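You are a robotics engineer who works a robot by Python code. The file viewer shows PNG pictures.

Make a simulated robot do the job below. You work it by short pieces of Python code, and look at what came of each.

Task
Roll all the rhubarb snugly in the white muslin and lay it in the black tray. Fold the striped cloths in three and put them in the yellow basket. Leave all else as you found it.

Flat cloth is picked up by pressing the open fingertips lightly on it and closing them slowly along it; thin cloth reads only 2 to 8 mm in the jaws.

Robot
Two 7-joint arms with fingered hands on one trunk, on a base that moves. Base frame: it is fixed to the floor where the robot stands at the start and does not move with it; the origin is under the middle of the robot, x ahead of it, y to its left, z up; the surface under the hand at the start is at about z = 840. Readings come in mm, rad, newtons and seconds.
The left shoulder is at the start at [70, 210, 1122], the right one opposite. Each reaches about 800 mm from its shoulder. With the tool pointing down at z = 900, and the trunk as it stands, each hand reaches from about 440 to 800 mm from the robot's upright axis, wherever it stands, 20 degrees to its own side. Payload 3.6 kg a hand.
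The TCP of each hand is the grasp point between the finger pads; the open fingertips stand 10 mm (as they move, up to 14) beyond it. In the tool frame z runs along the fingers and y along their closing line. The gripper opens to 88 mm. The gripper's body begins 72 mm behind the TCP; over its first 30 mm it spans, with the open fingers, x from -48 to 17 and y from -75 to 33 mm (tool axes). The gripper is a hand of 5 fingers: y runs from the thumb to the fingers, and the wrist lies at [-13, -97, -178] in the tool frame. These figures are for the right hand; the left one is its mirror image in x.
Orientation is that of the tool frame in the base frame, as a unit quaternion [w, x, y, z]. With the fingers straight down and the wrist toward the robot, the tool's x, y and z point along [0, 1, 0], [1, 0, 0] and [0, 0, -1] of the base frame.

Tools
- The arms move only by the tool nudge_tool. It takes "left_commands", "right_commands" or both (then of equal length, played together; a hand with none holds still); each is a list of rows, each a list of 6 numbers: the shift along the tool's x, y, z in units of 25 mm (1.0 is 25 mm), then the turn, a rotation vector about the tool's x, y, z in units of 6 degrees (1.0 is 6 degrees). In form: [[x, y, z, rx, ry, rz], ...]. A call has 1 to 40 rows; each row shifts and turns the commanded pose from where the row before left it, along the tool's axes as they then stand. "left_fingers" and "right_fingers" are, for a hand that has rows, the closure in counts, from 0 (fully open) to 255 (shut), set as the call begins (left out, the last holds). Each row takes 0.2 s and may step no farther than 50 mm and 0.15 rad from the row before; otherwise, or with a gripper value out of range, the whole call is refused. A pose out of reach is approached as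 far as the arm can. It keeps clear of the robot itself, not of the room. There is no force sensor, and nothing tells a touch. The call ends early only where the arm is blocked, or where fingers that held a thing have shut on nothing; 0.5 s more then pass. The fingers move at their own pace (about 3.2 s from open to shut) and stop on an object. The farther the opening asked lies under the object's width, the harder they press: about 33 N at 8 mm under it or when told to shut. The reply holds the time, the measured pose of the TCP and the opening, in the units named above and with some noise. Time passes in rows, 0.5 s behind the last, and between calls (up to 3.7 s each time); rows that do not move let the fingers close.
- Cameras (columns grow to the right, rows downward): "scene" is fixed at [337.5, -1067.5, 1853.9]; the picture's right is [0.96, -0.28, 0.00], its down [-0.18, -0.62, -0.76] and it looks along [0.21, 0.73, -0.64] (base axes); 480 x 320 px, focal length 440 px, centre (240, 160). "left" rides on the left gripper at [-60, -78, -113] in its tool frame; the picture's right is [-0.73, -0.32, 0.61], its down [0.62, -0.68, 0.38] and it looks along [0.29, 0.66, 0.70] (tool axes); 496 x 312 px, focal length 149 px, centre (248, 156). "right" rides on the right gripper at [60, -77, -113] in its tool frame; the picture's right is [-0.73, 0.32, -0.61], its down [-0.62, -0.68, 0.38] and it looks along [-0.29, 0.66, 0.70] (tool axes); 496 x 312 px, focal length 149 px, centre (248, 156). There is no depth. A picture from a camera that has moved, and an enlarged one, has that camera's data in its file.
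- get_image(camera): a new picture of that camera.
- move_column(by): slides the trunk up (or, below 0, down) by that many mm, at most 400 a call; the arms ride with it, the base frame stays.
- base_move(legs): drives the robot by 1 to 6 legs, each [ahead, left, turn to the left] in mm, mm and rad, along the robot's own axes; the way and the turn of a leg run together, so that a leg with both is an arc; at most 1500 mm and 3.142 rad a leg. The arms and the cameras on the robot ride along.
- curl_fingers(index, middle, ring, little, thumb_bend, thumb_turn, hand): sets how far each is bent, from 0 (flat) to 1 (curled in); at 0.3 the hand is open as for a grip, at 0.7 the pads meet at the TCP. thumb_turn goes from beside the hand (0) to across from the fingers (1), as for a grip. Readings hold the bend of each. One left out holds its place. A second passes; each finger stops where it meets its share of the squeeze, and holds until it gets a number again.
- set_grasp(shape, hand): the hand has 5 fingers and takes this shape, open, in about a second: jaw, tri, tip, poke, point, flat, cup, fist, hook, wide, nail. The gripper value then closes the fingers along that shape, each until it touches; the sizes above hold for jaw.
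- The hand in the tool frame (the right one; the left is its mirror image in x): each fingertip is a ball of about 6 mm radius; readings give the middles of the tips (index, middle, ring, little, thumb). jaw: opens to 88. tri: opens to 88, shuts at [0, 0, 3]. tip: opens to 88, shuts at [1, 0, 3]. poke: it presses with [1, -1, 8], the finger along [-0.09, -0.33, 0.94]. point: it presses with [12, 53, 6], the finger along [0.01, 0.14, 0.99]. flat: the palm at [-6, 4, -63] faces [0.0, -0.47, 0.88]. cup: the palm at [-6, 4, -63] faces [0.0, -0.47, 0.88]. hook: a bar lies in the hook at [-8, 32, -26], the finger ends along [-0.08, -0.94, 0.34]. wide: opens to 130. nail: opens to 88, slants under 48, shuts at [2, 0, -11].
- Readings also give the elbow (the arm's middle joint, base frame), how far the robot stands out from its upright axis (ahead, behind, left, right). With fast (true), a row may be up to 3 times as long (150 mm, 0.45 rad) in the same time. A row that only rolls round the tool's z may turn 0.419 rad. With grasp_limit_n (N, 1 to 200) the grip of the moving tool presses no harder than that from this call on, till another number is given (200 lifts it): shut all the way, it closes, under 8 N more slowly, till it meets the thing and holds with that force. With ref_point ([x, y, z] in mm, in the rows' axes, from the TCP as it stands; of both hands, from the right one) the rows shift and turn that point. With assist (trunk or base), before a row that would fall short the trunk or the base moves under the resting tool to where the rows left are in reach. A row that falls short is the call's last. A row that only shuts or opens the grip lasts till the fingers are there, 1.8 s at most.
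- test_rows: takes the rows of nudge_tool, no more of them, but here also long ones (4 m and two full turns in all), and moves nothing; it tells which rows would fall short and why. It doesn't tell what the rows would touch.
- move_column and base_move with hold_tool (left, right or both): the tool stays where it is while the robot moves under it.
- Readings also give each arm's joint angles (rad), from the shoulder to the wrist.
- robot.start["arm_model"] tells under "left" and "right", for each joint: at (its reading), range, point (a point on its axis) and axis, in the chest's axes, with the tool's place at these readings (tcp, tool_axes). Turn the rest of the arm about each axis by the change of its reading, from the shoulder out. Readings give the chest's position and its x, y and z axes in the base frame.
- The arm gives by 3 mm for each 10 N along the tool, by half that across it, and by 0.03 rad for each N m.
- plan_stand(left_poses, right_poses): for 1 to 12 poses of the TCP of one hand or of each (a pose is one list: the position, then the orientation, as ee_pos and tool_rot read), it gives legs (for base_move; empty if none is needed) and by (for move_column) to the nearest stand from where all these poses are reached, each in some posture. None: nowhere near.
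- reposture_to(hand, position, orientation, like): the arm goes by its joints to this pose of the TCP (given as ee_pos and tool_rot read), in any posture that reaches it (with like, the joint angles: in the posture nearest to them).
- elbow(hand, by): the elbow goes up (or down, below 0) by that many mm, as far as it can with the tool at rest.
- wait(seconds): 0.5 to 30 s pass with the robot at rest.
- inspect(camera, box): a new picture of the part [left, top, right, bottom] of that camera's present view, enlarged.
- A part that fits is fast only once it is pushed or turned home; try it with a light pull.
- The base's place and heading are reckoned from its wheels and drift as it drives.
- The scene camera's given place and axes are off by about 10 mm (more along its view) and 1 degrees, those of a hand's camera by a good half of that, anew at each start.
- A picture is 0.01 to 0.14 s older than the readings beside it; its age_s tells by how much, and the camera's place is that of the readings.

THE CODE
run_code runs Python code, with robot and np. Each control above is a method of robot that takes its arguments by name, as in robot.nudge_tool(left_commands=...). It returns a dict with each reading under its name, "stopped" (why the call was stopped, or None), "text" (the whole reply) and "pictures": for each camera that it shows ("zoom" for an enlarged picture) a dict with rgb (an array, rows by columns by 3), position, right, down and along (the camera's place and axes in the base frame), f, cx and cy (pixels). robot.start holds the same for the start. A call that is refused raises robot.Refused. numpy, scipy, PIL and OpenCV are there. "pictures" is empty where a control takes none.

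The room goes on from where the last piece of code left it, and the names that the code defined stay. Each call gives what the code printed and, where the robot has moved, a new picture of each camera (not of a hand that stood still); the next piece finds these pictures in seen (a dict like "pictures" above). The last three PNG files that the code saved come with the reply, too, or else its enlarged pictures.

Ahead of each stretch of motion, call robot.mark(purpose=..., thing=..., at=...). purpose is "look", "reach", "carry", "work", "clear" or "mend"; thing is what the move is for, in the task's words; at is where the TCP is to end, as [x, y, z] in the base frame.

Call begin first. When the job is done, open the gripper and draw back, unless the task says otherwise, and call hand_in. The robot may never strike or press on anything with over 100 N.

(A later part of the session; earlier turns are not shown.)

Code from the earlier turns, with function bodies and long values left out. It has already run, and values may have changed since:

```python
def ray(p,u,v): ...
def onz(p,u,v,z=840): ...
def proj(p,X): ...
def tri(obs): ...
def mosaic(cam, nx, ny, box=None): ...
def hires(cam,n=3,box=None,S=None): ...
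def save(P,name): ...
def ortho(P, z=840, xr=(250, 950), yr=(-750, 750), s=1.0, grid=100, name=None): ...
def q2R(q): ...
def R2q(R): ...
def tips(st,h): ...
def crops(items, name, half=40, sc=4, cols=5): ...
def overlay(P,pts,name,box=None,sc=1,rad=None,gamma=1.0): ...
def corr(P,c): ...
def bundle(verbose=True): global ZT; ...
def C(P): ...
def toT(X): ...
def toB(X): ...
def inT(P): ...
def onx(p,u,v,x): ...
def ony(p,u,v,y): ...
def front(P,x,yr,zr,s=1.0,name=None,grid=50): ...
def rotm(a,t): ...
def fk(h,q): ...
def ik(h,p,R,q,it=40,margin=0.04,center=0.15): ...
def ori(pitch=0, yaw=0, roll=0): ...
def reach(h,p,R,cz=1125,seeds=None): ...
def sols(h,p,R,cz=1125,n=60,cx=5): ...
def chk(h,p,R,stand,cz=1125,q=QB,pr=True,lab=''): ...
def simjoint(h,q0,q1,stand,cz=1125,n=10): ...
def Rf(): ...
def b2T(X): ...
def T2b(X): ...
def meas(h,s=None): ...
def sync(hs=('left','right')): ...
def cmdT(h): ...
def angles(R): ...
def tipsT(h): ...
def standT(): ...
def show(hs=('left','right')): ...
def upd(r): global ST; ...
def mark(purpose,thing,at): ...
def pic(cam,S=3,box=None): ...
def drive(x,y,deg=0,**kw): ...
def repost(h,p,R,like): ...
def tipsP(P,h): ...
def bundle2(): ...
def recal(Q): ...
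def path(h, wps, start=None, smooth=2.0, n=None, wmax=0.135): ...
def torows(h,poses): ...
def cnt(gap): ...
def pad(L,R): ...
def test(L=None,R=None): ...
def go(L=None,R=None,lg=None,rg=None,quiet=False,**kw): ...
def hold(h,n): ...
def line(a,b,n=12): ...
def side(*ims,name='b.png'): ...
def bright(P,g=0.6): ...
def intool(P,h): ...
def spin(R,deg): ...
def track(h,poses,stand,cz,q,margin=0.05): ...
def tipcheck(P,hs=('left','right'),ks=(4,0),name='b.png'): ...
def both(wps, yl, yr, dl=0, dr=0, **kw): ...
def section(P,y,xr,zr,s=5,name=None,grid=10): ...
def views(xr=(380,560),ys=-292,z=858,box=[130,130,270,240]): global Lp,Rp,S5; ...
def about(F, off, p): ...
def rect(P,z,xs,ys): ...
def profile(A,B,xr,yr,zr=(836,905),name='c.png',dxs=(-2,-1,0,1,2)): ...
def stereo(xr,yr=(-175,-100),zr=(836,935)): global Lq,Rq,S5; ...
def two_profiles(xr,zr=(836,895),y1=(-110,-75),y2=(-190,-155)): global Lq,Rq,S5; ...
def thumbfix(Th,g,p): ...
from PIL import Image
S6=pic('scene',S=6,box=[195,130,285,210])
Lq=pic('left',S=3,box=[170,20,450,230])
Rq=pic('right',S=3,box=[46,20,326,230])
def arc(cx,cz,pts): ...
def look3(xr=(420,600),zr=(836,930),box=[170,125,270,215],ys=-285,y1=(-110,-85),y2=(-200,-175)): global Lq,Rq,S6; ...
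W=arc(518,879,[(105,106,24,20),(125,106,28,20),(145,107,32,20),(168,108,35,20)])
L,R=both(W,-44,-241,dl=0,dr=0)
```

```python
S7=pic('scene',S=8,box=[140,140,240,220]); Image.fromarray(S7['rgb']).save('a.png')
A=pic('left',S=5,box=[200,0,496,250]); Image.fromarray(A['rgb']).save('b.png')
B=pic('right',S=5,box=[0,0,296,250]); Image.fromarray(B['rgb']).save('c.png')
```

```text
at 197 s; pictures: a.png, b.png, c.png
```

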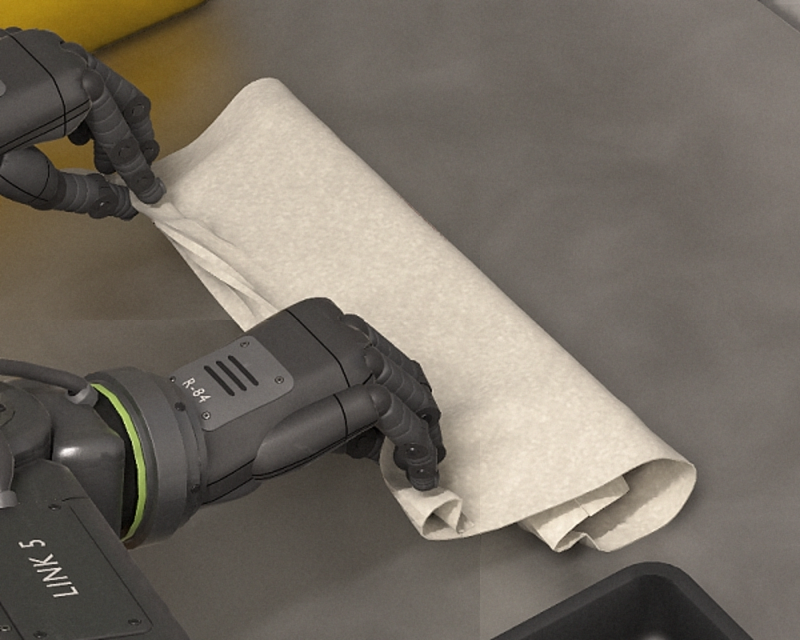

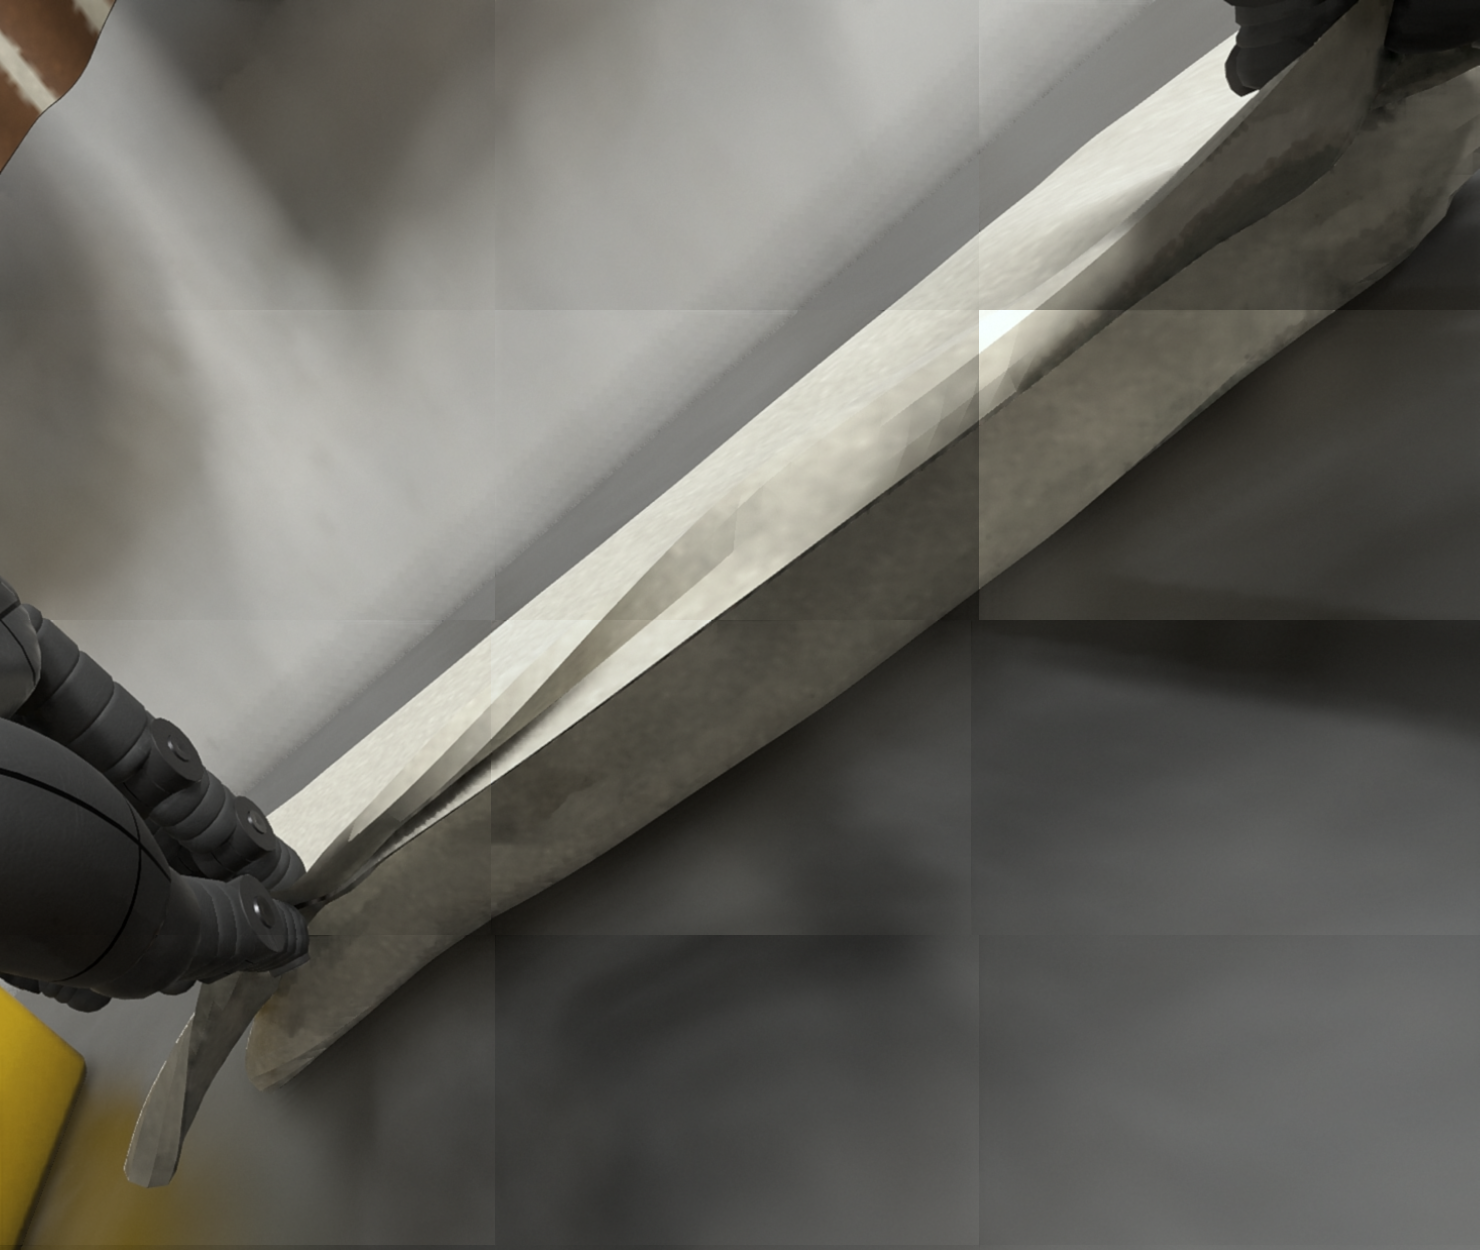

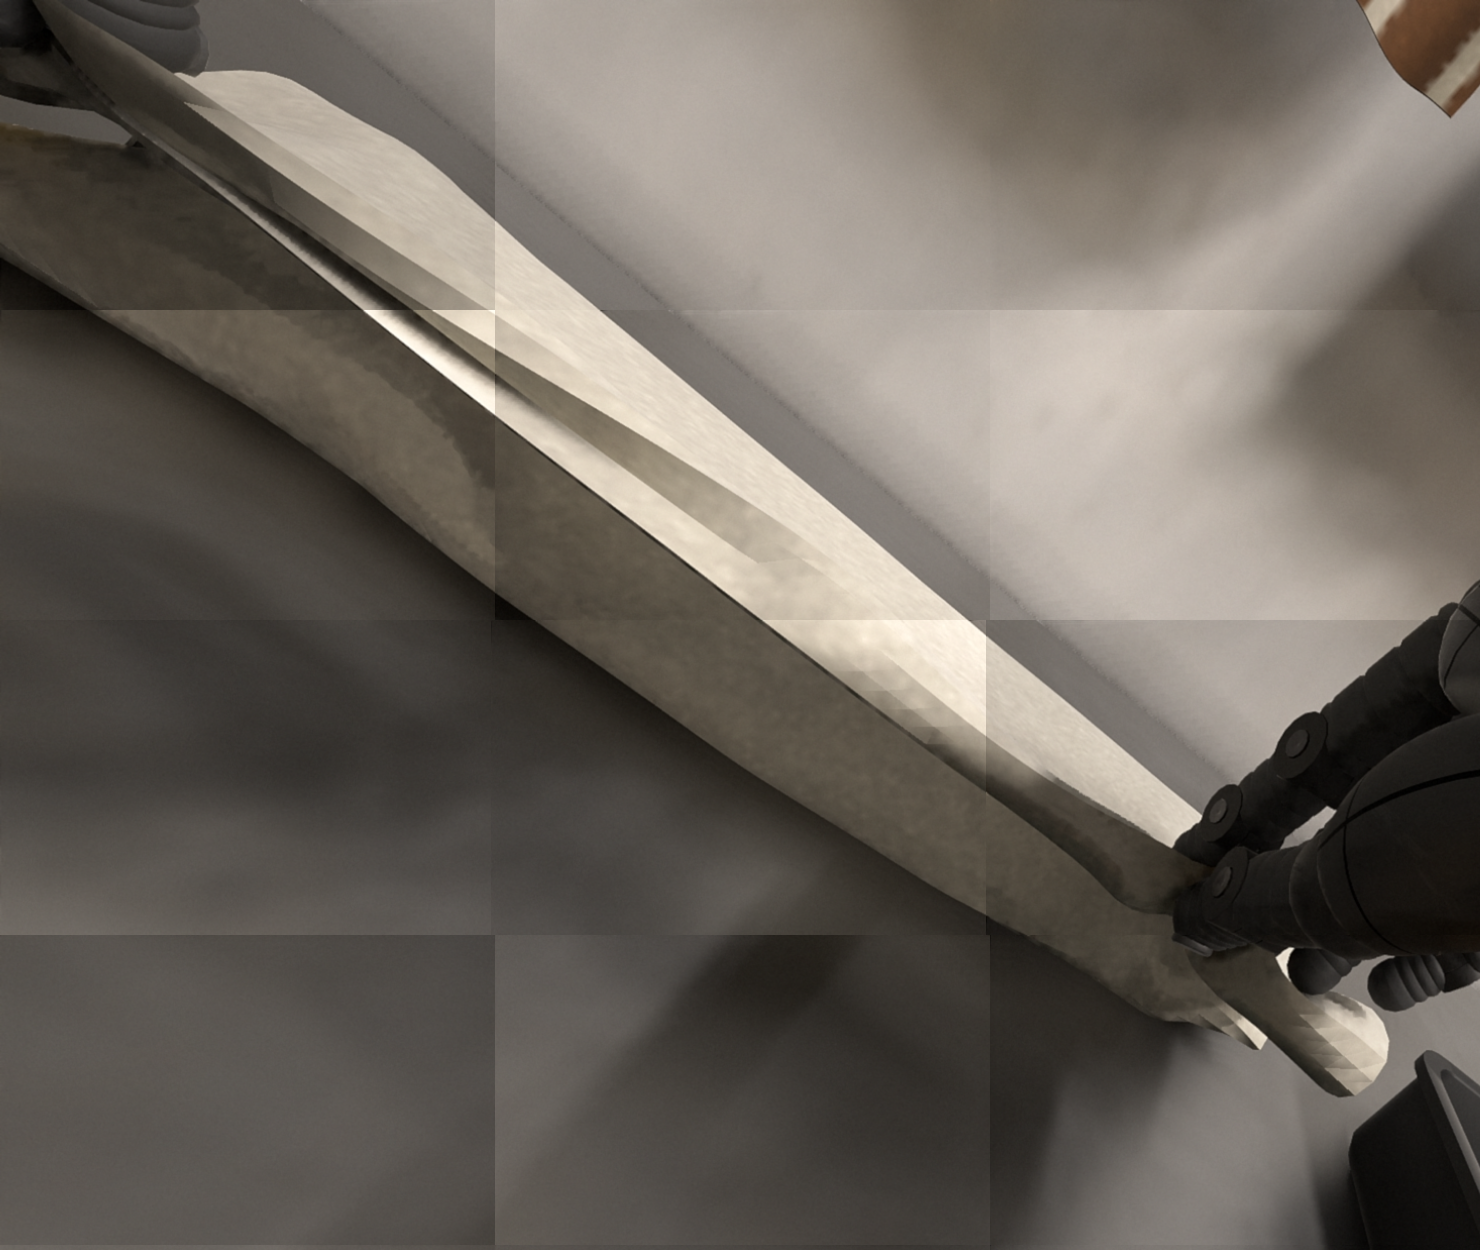

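```python
mark('work','white muslin',[420,-241,857])
L,R=both([(413,878,28,14),(420,857,20,12),('hold',1)],-44,-241)
test(L,R); go(L,R,quiet=True)
L,R=both([(416,859,20,1)],-44,-241,smooth=1,n=5)
go(L,R,lg=26,rg=26)
print(tipsT('left').round(1)); print(tipsT('right').round(1))
look3(xr=(380,560),zr=(836,905),ys=-290,box=[140,140,240,220])
```

```text
TEST 7 rows: every row is in reach
left fingertips at the last pose, as now bent (base frame): [[410.0, 108.0, 855.0], [406.0, 121.0, 854.0], [396.0, 132.0, 856.0], [390.0, 144.0, 866.0], [400.0, 110.0, 850.0]]
right fingertips at the last pose, as now bent (base frame): [[479.0, -62.0, 853.0], [483.0, -81.0, 852.0], [485.0, -94.0, 855.0], [487.0, -106.0, 865.0], [474.0, -71.0, 850.0]]
left T [416.  -44.5 859. ] pyr [20.1 -0.  -0. ] cmd-meas [ 0.   0.5 -0. ] 0.002 gap 27.4 q [ 0.65  0.66 -1.46  1.92 -0.3  -1.24  1.58] elb [ 167.  235. 1065.]
right T [ 416.5 -240.7  857.7] pyr [20.3 -0.1  0.2] cmd-meas [-0.5 -0.3  1.3] 0.006 gap 26.5 q [ 0.66  0.67 -1.49  1.92 -0.3  -1.24  1.61] elb [ 170. -520. 1069.]
t 200.5 stand [ -60.8 -141.3    0.2] chest z 1273.7 stopped None
[[435.6 -50.1 862.9]
 [434.4 -33.9 862.5]
 [433.9 -21.4 865.7]
 [432.   -8.4 875.3]
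 [397.9 -44.  850.4]]
[[ 435.1 -235.6  862.4]
 [ 435.9 -250.4  861.7]
 [ 434.4 -263.7  863.4]
 [ 432.7 -275.9  873.5]
 [ 398.3 -240.2  847.9]]
max corr 0.88139415
max corr 0.9129049
at 200 s; pictures: scene, right, left, a.png, b.png, c.png
```

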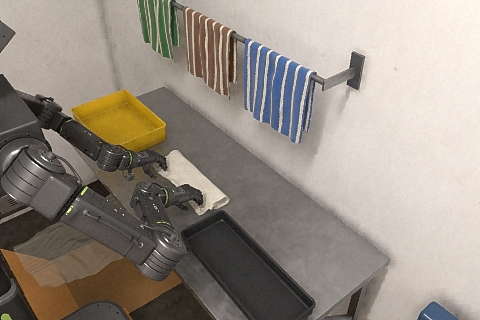

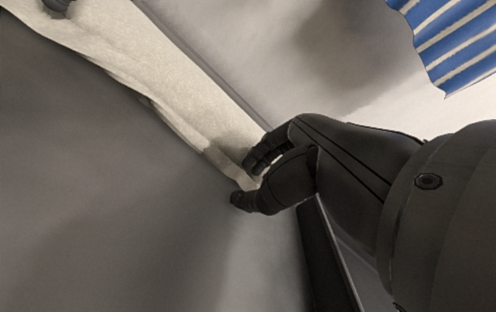

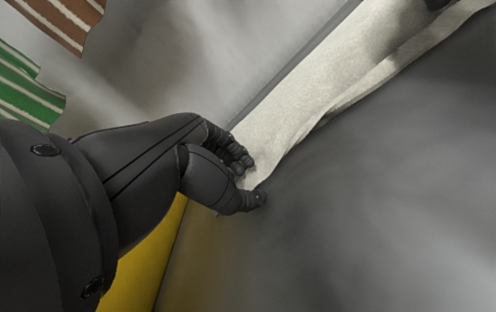

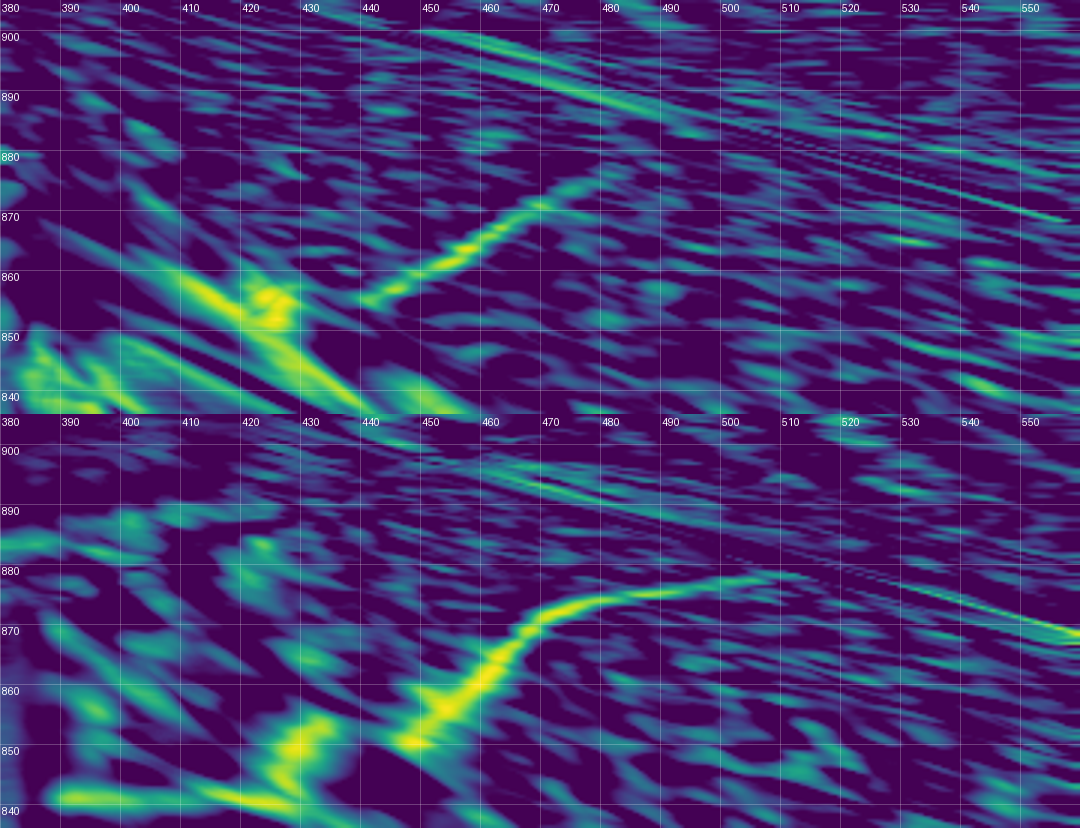

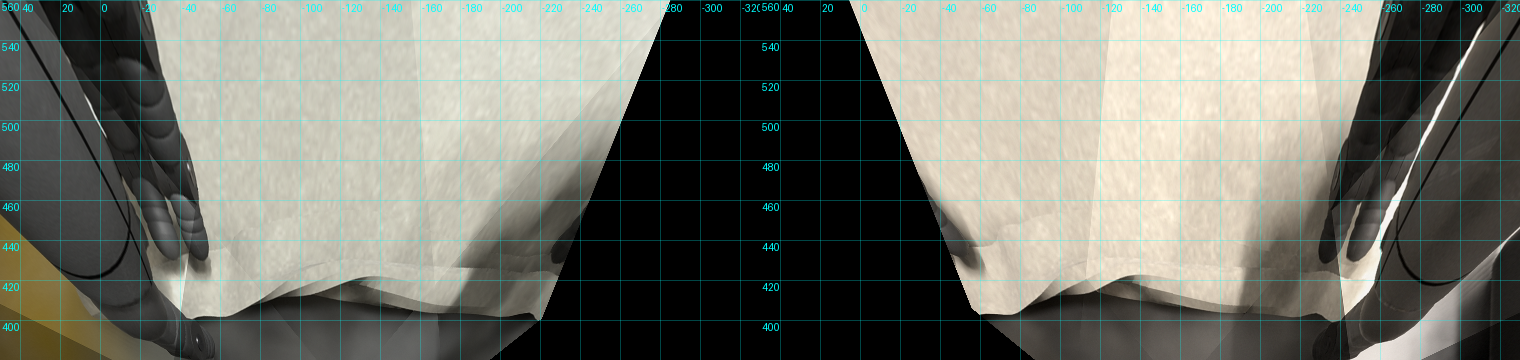

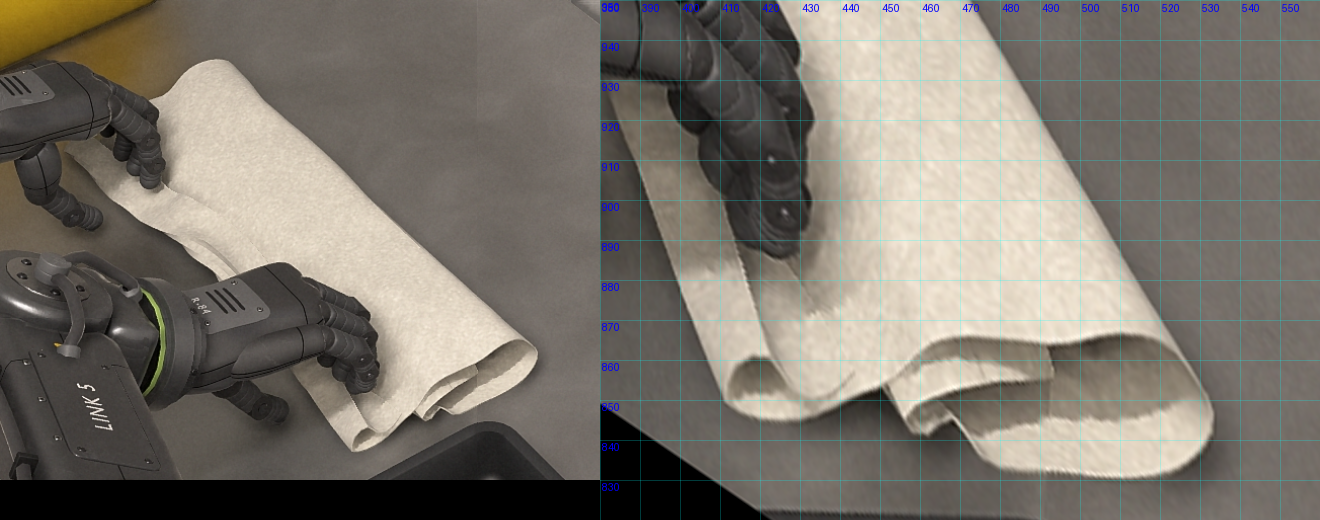

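```python
show()
S7=pic('scene',S=6,box=[140,145,220,215]); Image.fromarray(S7['rgb']).resize((960,840),Image.BICUBIC).save('a.png')
A=pic('left',S=5,box=[200,0,496,230]); Image.fromarray(A['rgb']).save('b.png')
B=pic('right',S=5,box=[0,0,296,230]); Image.fromarray(B['rgb']).save('c.png')
```

```text
left T [416.  -44.5 859. ] pyr [20.1 -0.  -0. ] cmd-meas [ 0.   0.5 -0. ] 0.002 gap 27.4 q [ 0.65  0.66 -1.46  1.92 -0.3  -1.24  1.58] elb [ 167.  235. 1065.]
right T [ 416.5 -240.7  857.7] pyr [20.3 -0.1  0.2] cmd-meas [-0.5 -0.3  1.3] 0.006 gap 26.5 q [ 0.66  0.67 -1.49  1.92 -0.3  -1.24  1.61] elb [ 170. -520. 1069.]
t 200.5 stand [ -60.8 -141.3    0.2] chest z 1273.7 stopped None
at 200 s; pictures: a.png, b.png, c.png
```

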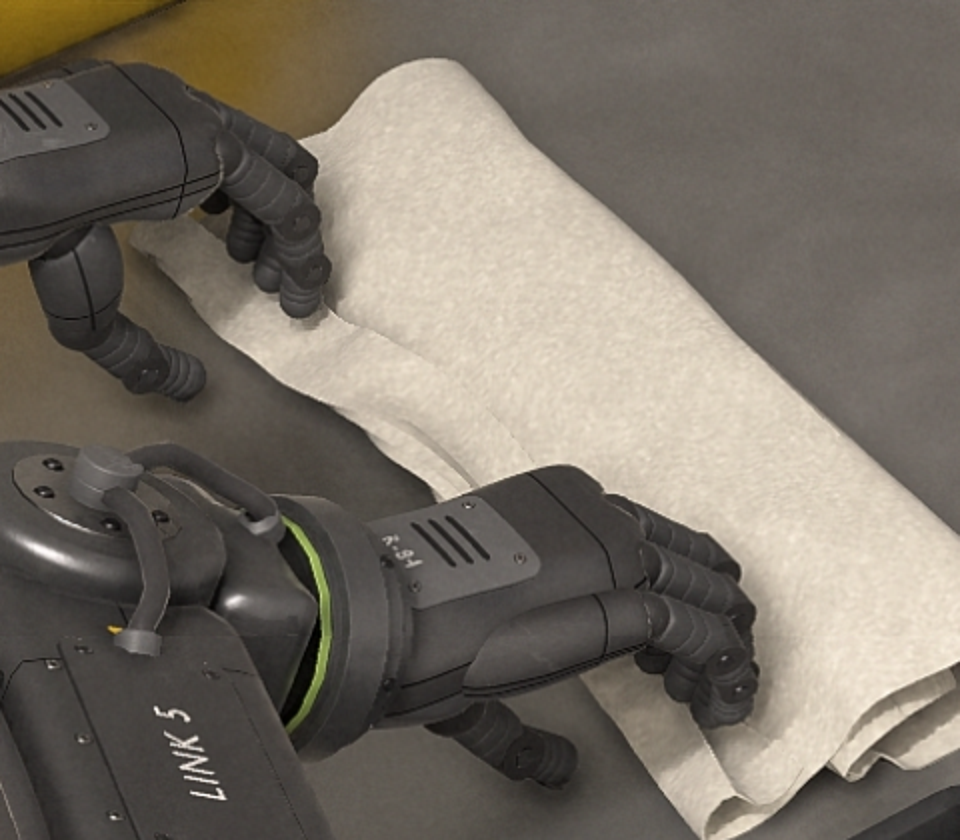

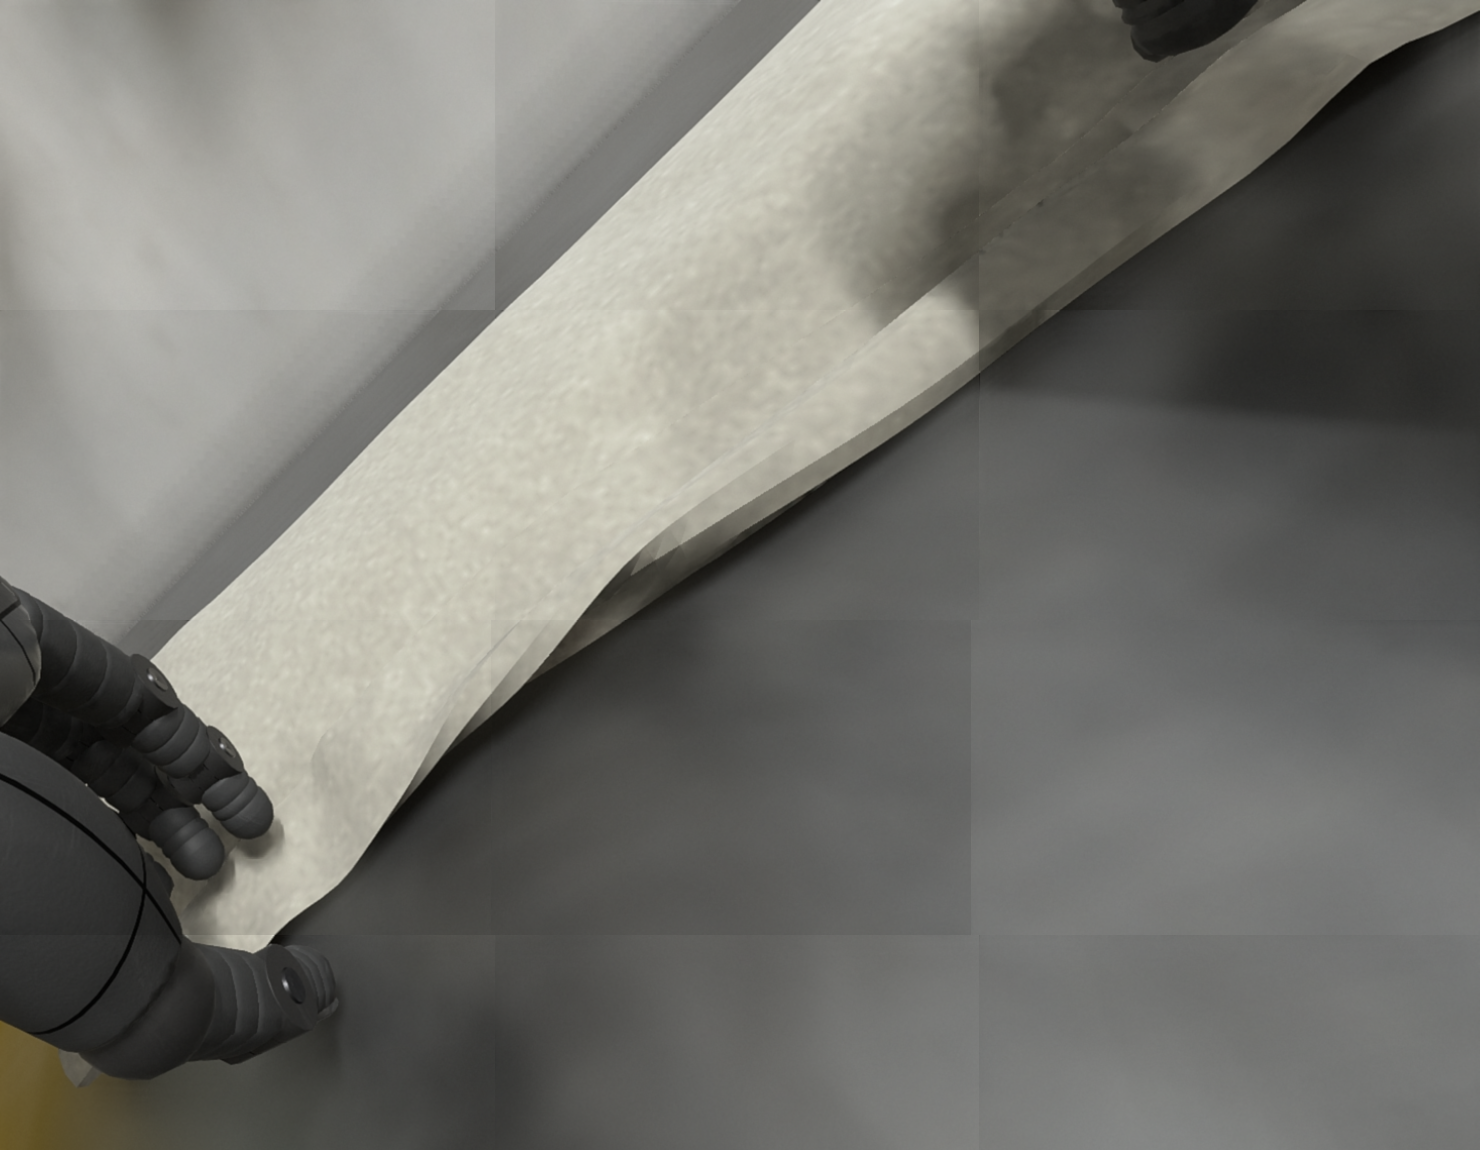

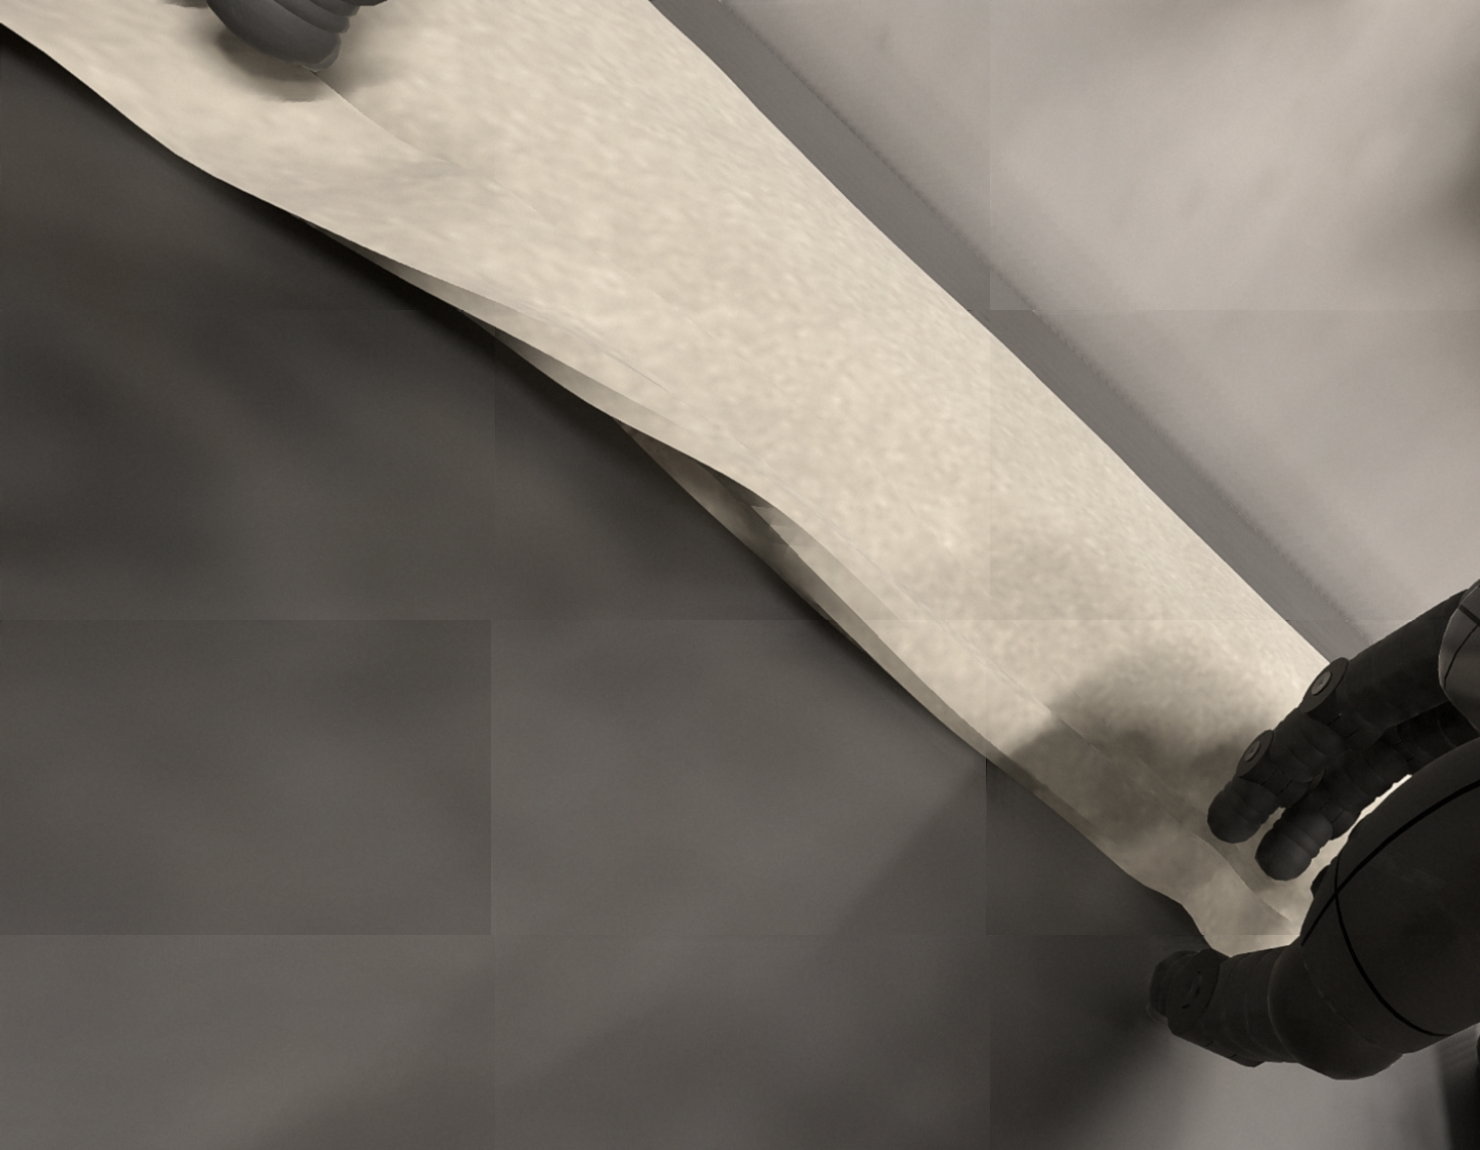

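```python
mark('work','white muslin',[358,-241,858])
L,R=both([(421,860,8,6),(420,857,-3,6),(390,856,-3,14),(356,856,-3,16),(352,868,0,14)],-44,-241,smooth=1.5)
R=[(p+np.array([0,0,1.0]),Rm) for p,Rm in R]
r=test(L,R)
```

```text
TEST 10 rows: every row is in reach
left fingertips at the last pose, as now bent (base frame): [[362.0, 89.0, 865.0], [357.0, 103.0, 865.0], [352.0, 115.0, 868.0], [349.0, 128.0, 878.0], [324.0, 80.0, 866.0]]
right fingertips at the last pose, as now bent (base frame): [[430.0, -85.0, 865.0], [435.0, -98.0, 865.0], [440.0, -111.0, 867.0], [446.0, -121.0, 877.0], [395.0, -104.0, 864.0]]
at 200 s; pictures: scene
```

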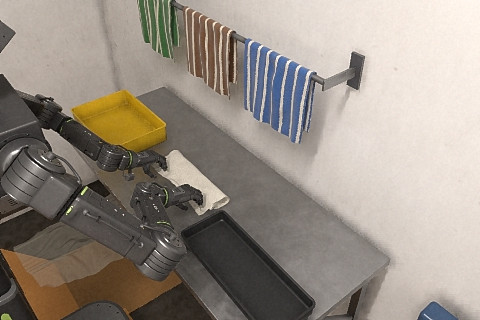

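```python
go(L[:6],R[:6])
print(tipsT('left').round(1)); print(tipsT('right').round(1))
Lrest,Rrest=L[6:],R[6:]
look3(xr=(350,550),zr=(836,900),ys=-290,box=[130,145,235,225])
```

```text
left T [390.8 -43.8 856.5] pyr [-2.8  0.2  0. ] cmd-meas [-0.1 -0.2 -0.4] 0.004 gap 27.4 q [ 0.76  0.66 -1.41  1.94  0.27 -1.31  1.37] elb [ 191.  235. 1085.]
right T [ 391.8 -240.4  855.8] pyr [-2.7 -0.1  0.2] cmd-meas [-1.1 -0.6  1.3] 0.007 gap 25.8 q [ 0.78  0.68 -1.44  1.94  0.28 -1.3   1.39] elb [ 194. -521. 1090.]
t 202.5 stand [ -60.8 -141.3    0.2] chest z 1273.2 stopped None
[[410.5 -49.3 852.4]
 [409.1 -33.1 852.6]
 [409.9 -20.6 855.7]
 [411.8  -7.6 865.3]
 [370.9 -43.3 855.6]]
[[ 410.8 -235.3  852.8]
 [ 411.3 -250.1  851.9]
 [ 410.5 -263.4  854. ]
 [ 413.  -275.6  864. ]
 [ 371.2 -239.9  853.9]]
max corr 0.9359754
max corr 0.95881456
at 203 s; pictures: scene, right, left, a.png, b.png, c.png
```

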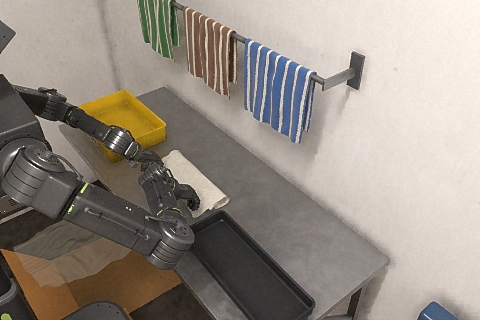

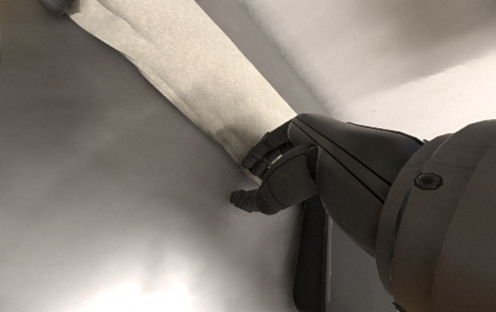

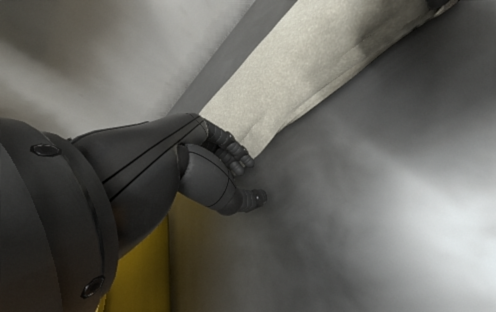

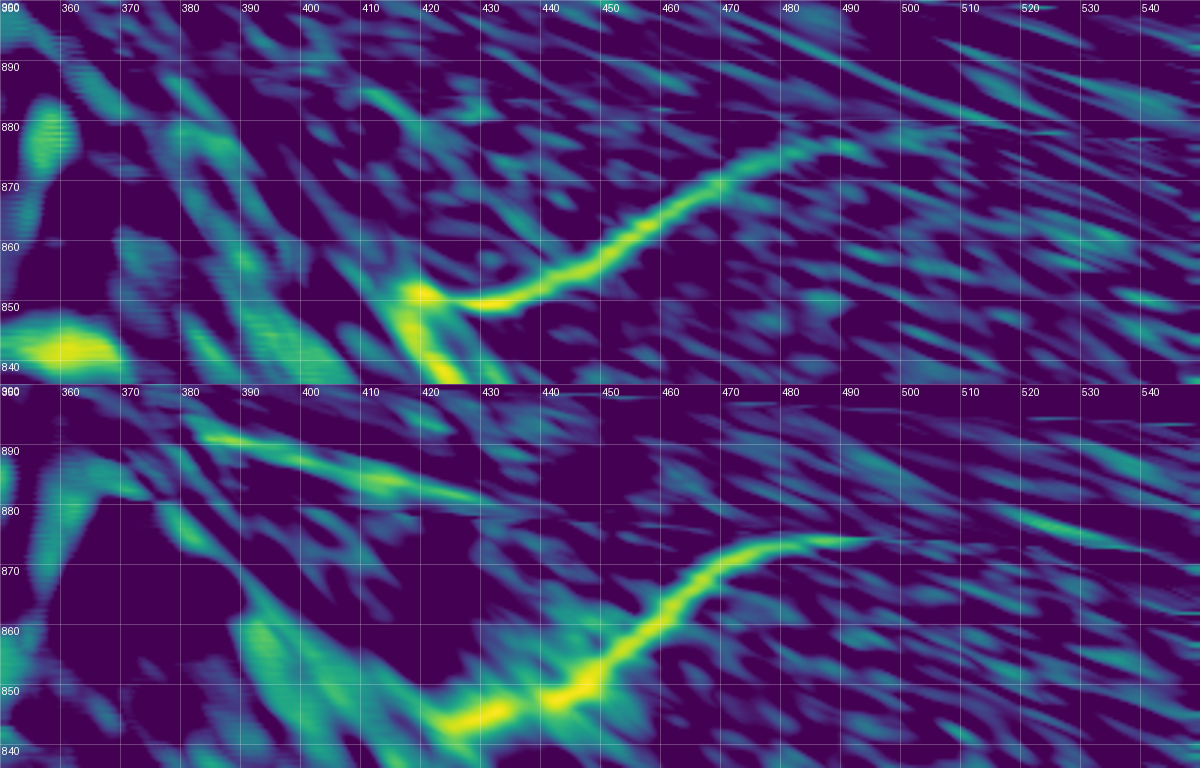

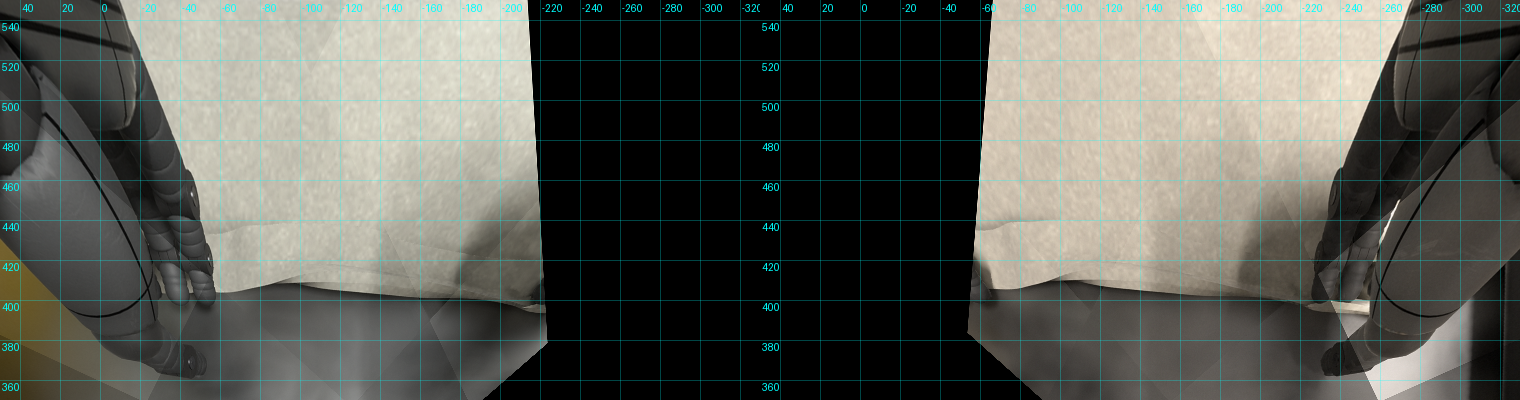

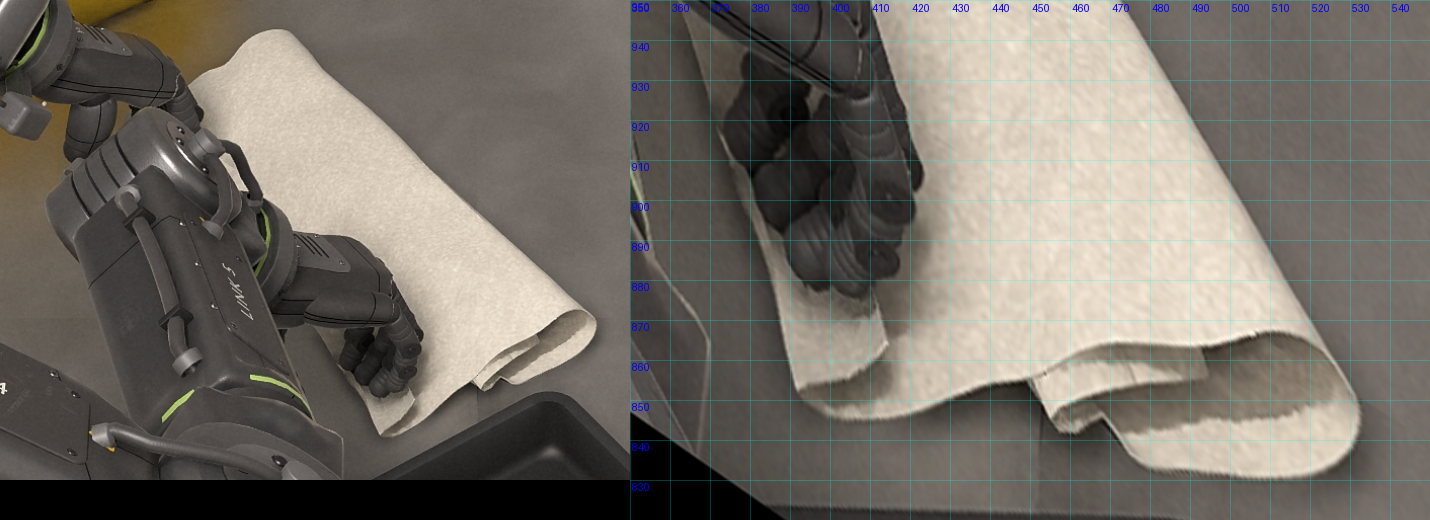

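```python
R1=path('right',[([358,-241,857],ori(-3),16),([356,-240,872],ori(-3),16)],smooth=1)
L1=path('left',[([388,-46,868],ori(-3),4)],smooth=1,n=len(R1))
go(L1,R1,quiet=True)
mark('reach','rhubarb roll',[497,-235,900])
L=path('left',[([410,-48,895],ori(-5),20),([497,-52,902],ori(-9),22)]); R=path('right',[([390,-238,895],ori(-5),24),([497,-235,902],ori(-9),24)])
n=max(len(L),len(R),9)
L=path('left',[([410,-48,895],ori(-5),20),([497,-52,902],ori(-9),22)],n=n); R=path('right',[([390,-238,895],ori(-5),24),([497,-235,902],ori(-9),24)],n=n)
go(L,R,lg=78,rg=78)
print(tipsT('left').round(1)); print(tipsT('right').round(1))
look3(xr=(350,560),zr=(836,900),ys=-290,box=[130,125,240,225],y1=(-110,-80),y2=(-200,-170))
```

```text
left T [497.  -52.1 901.9] pyr [-8.8 -0.  -0.1] cmd-meas [0.  0.1 0.1] 0.003 gap 78.9 q [ 1.02  0.51 -1.36  1.56  0.65 -1.25  1.11] elb [ 252.  193. 1127.]
right T [ 497.3 -234.5  901.2] pyr [-9.1  0.1  0.1] cmd-meas [-0.3 -0.5  0.8] 0.004 gap 79.8 q [ 1.03  0.52 -1.38  1.56  0.67 -1.23  1.11] elb [ 252. -480. 1131.]
t 206.5 stand [ -60.8 -141.3    0.2] chest z 1272.9 stopped None
[[541.2 -57.9 890.7]
 [540.6 -41.7 893.3]
 [541.8 -29.2 893.7]
 [542.  -15.7 909.3]
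 [451.5 -51.7 906.7]]
[[ 540.7 -228.3  890.2]
 [ 541.7 -243.3  890.9]
 [ 541.7 -257.3  894.5]
 [ 543.9 -270.5  907.4]
 [ 451.4 -235.2  905.3]]
max corr 0.9724427
max corr 0.91498417
at 206 s; pictures: scene, right, left, a.png, b.png, c.png
```

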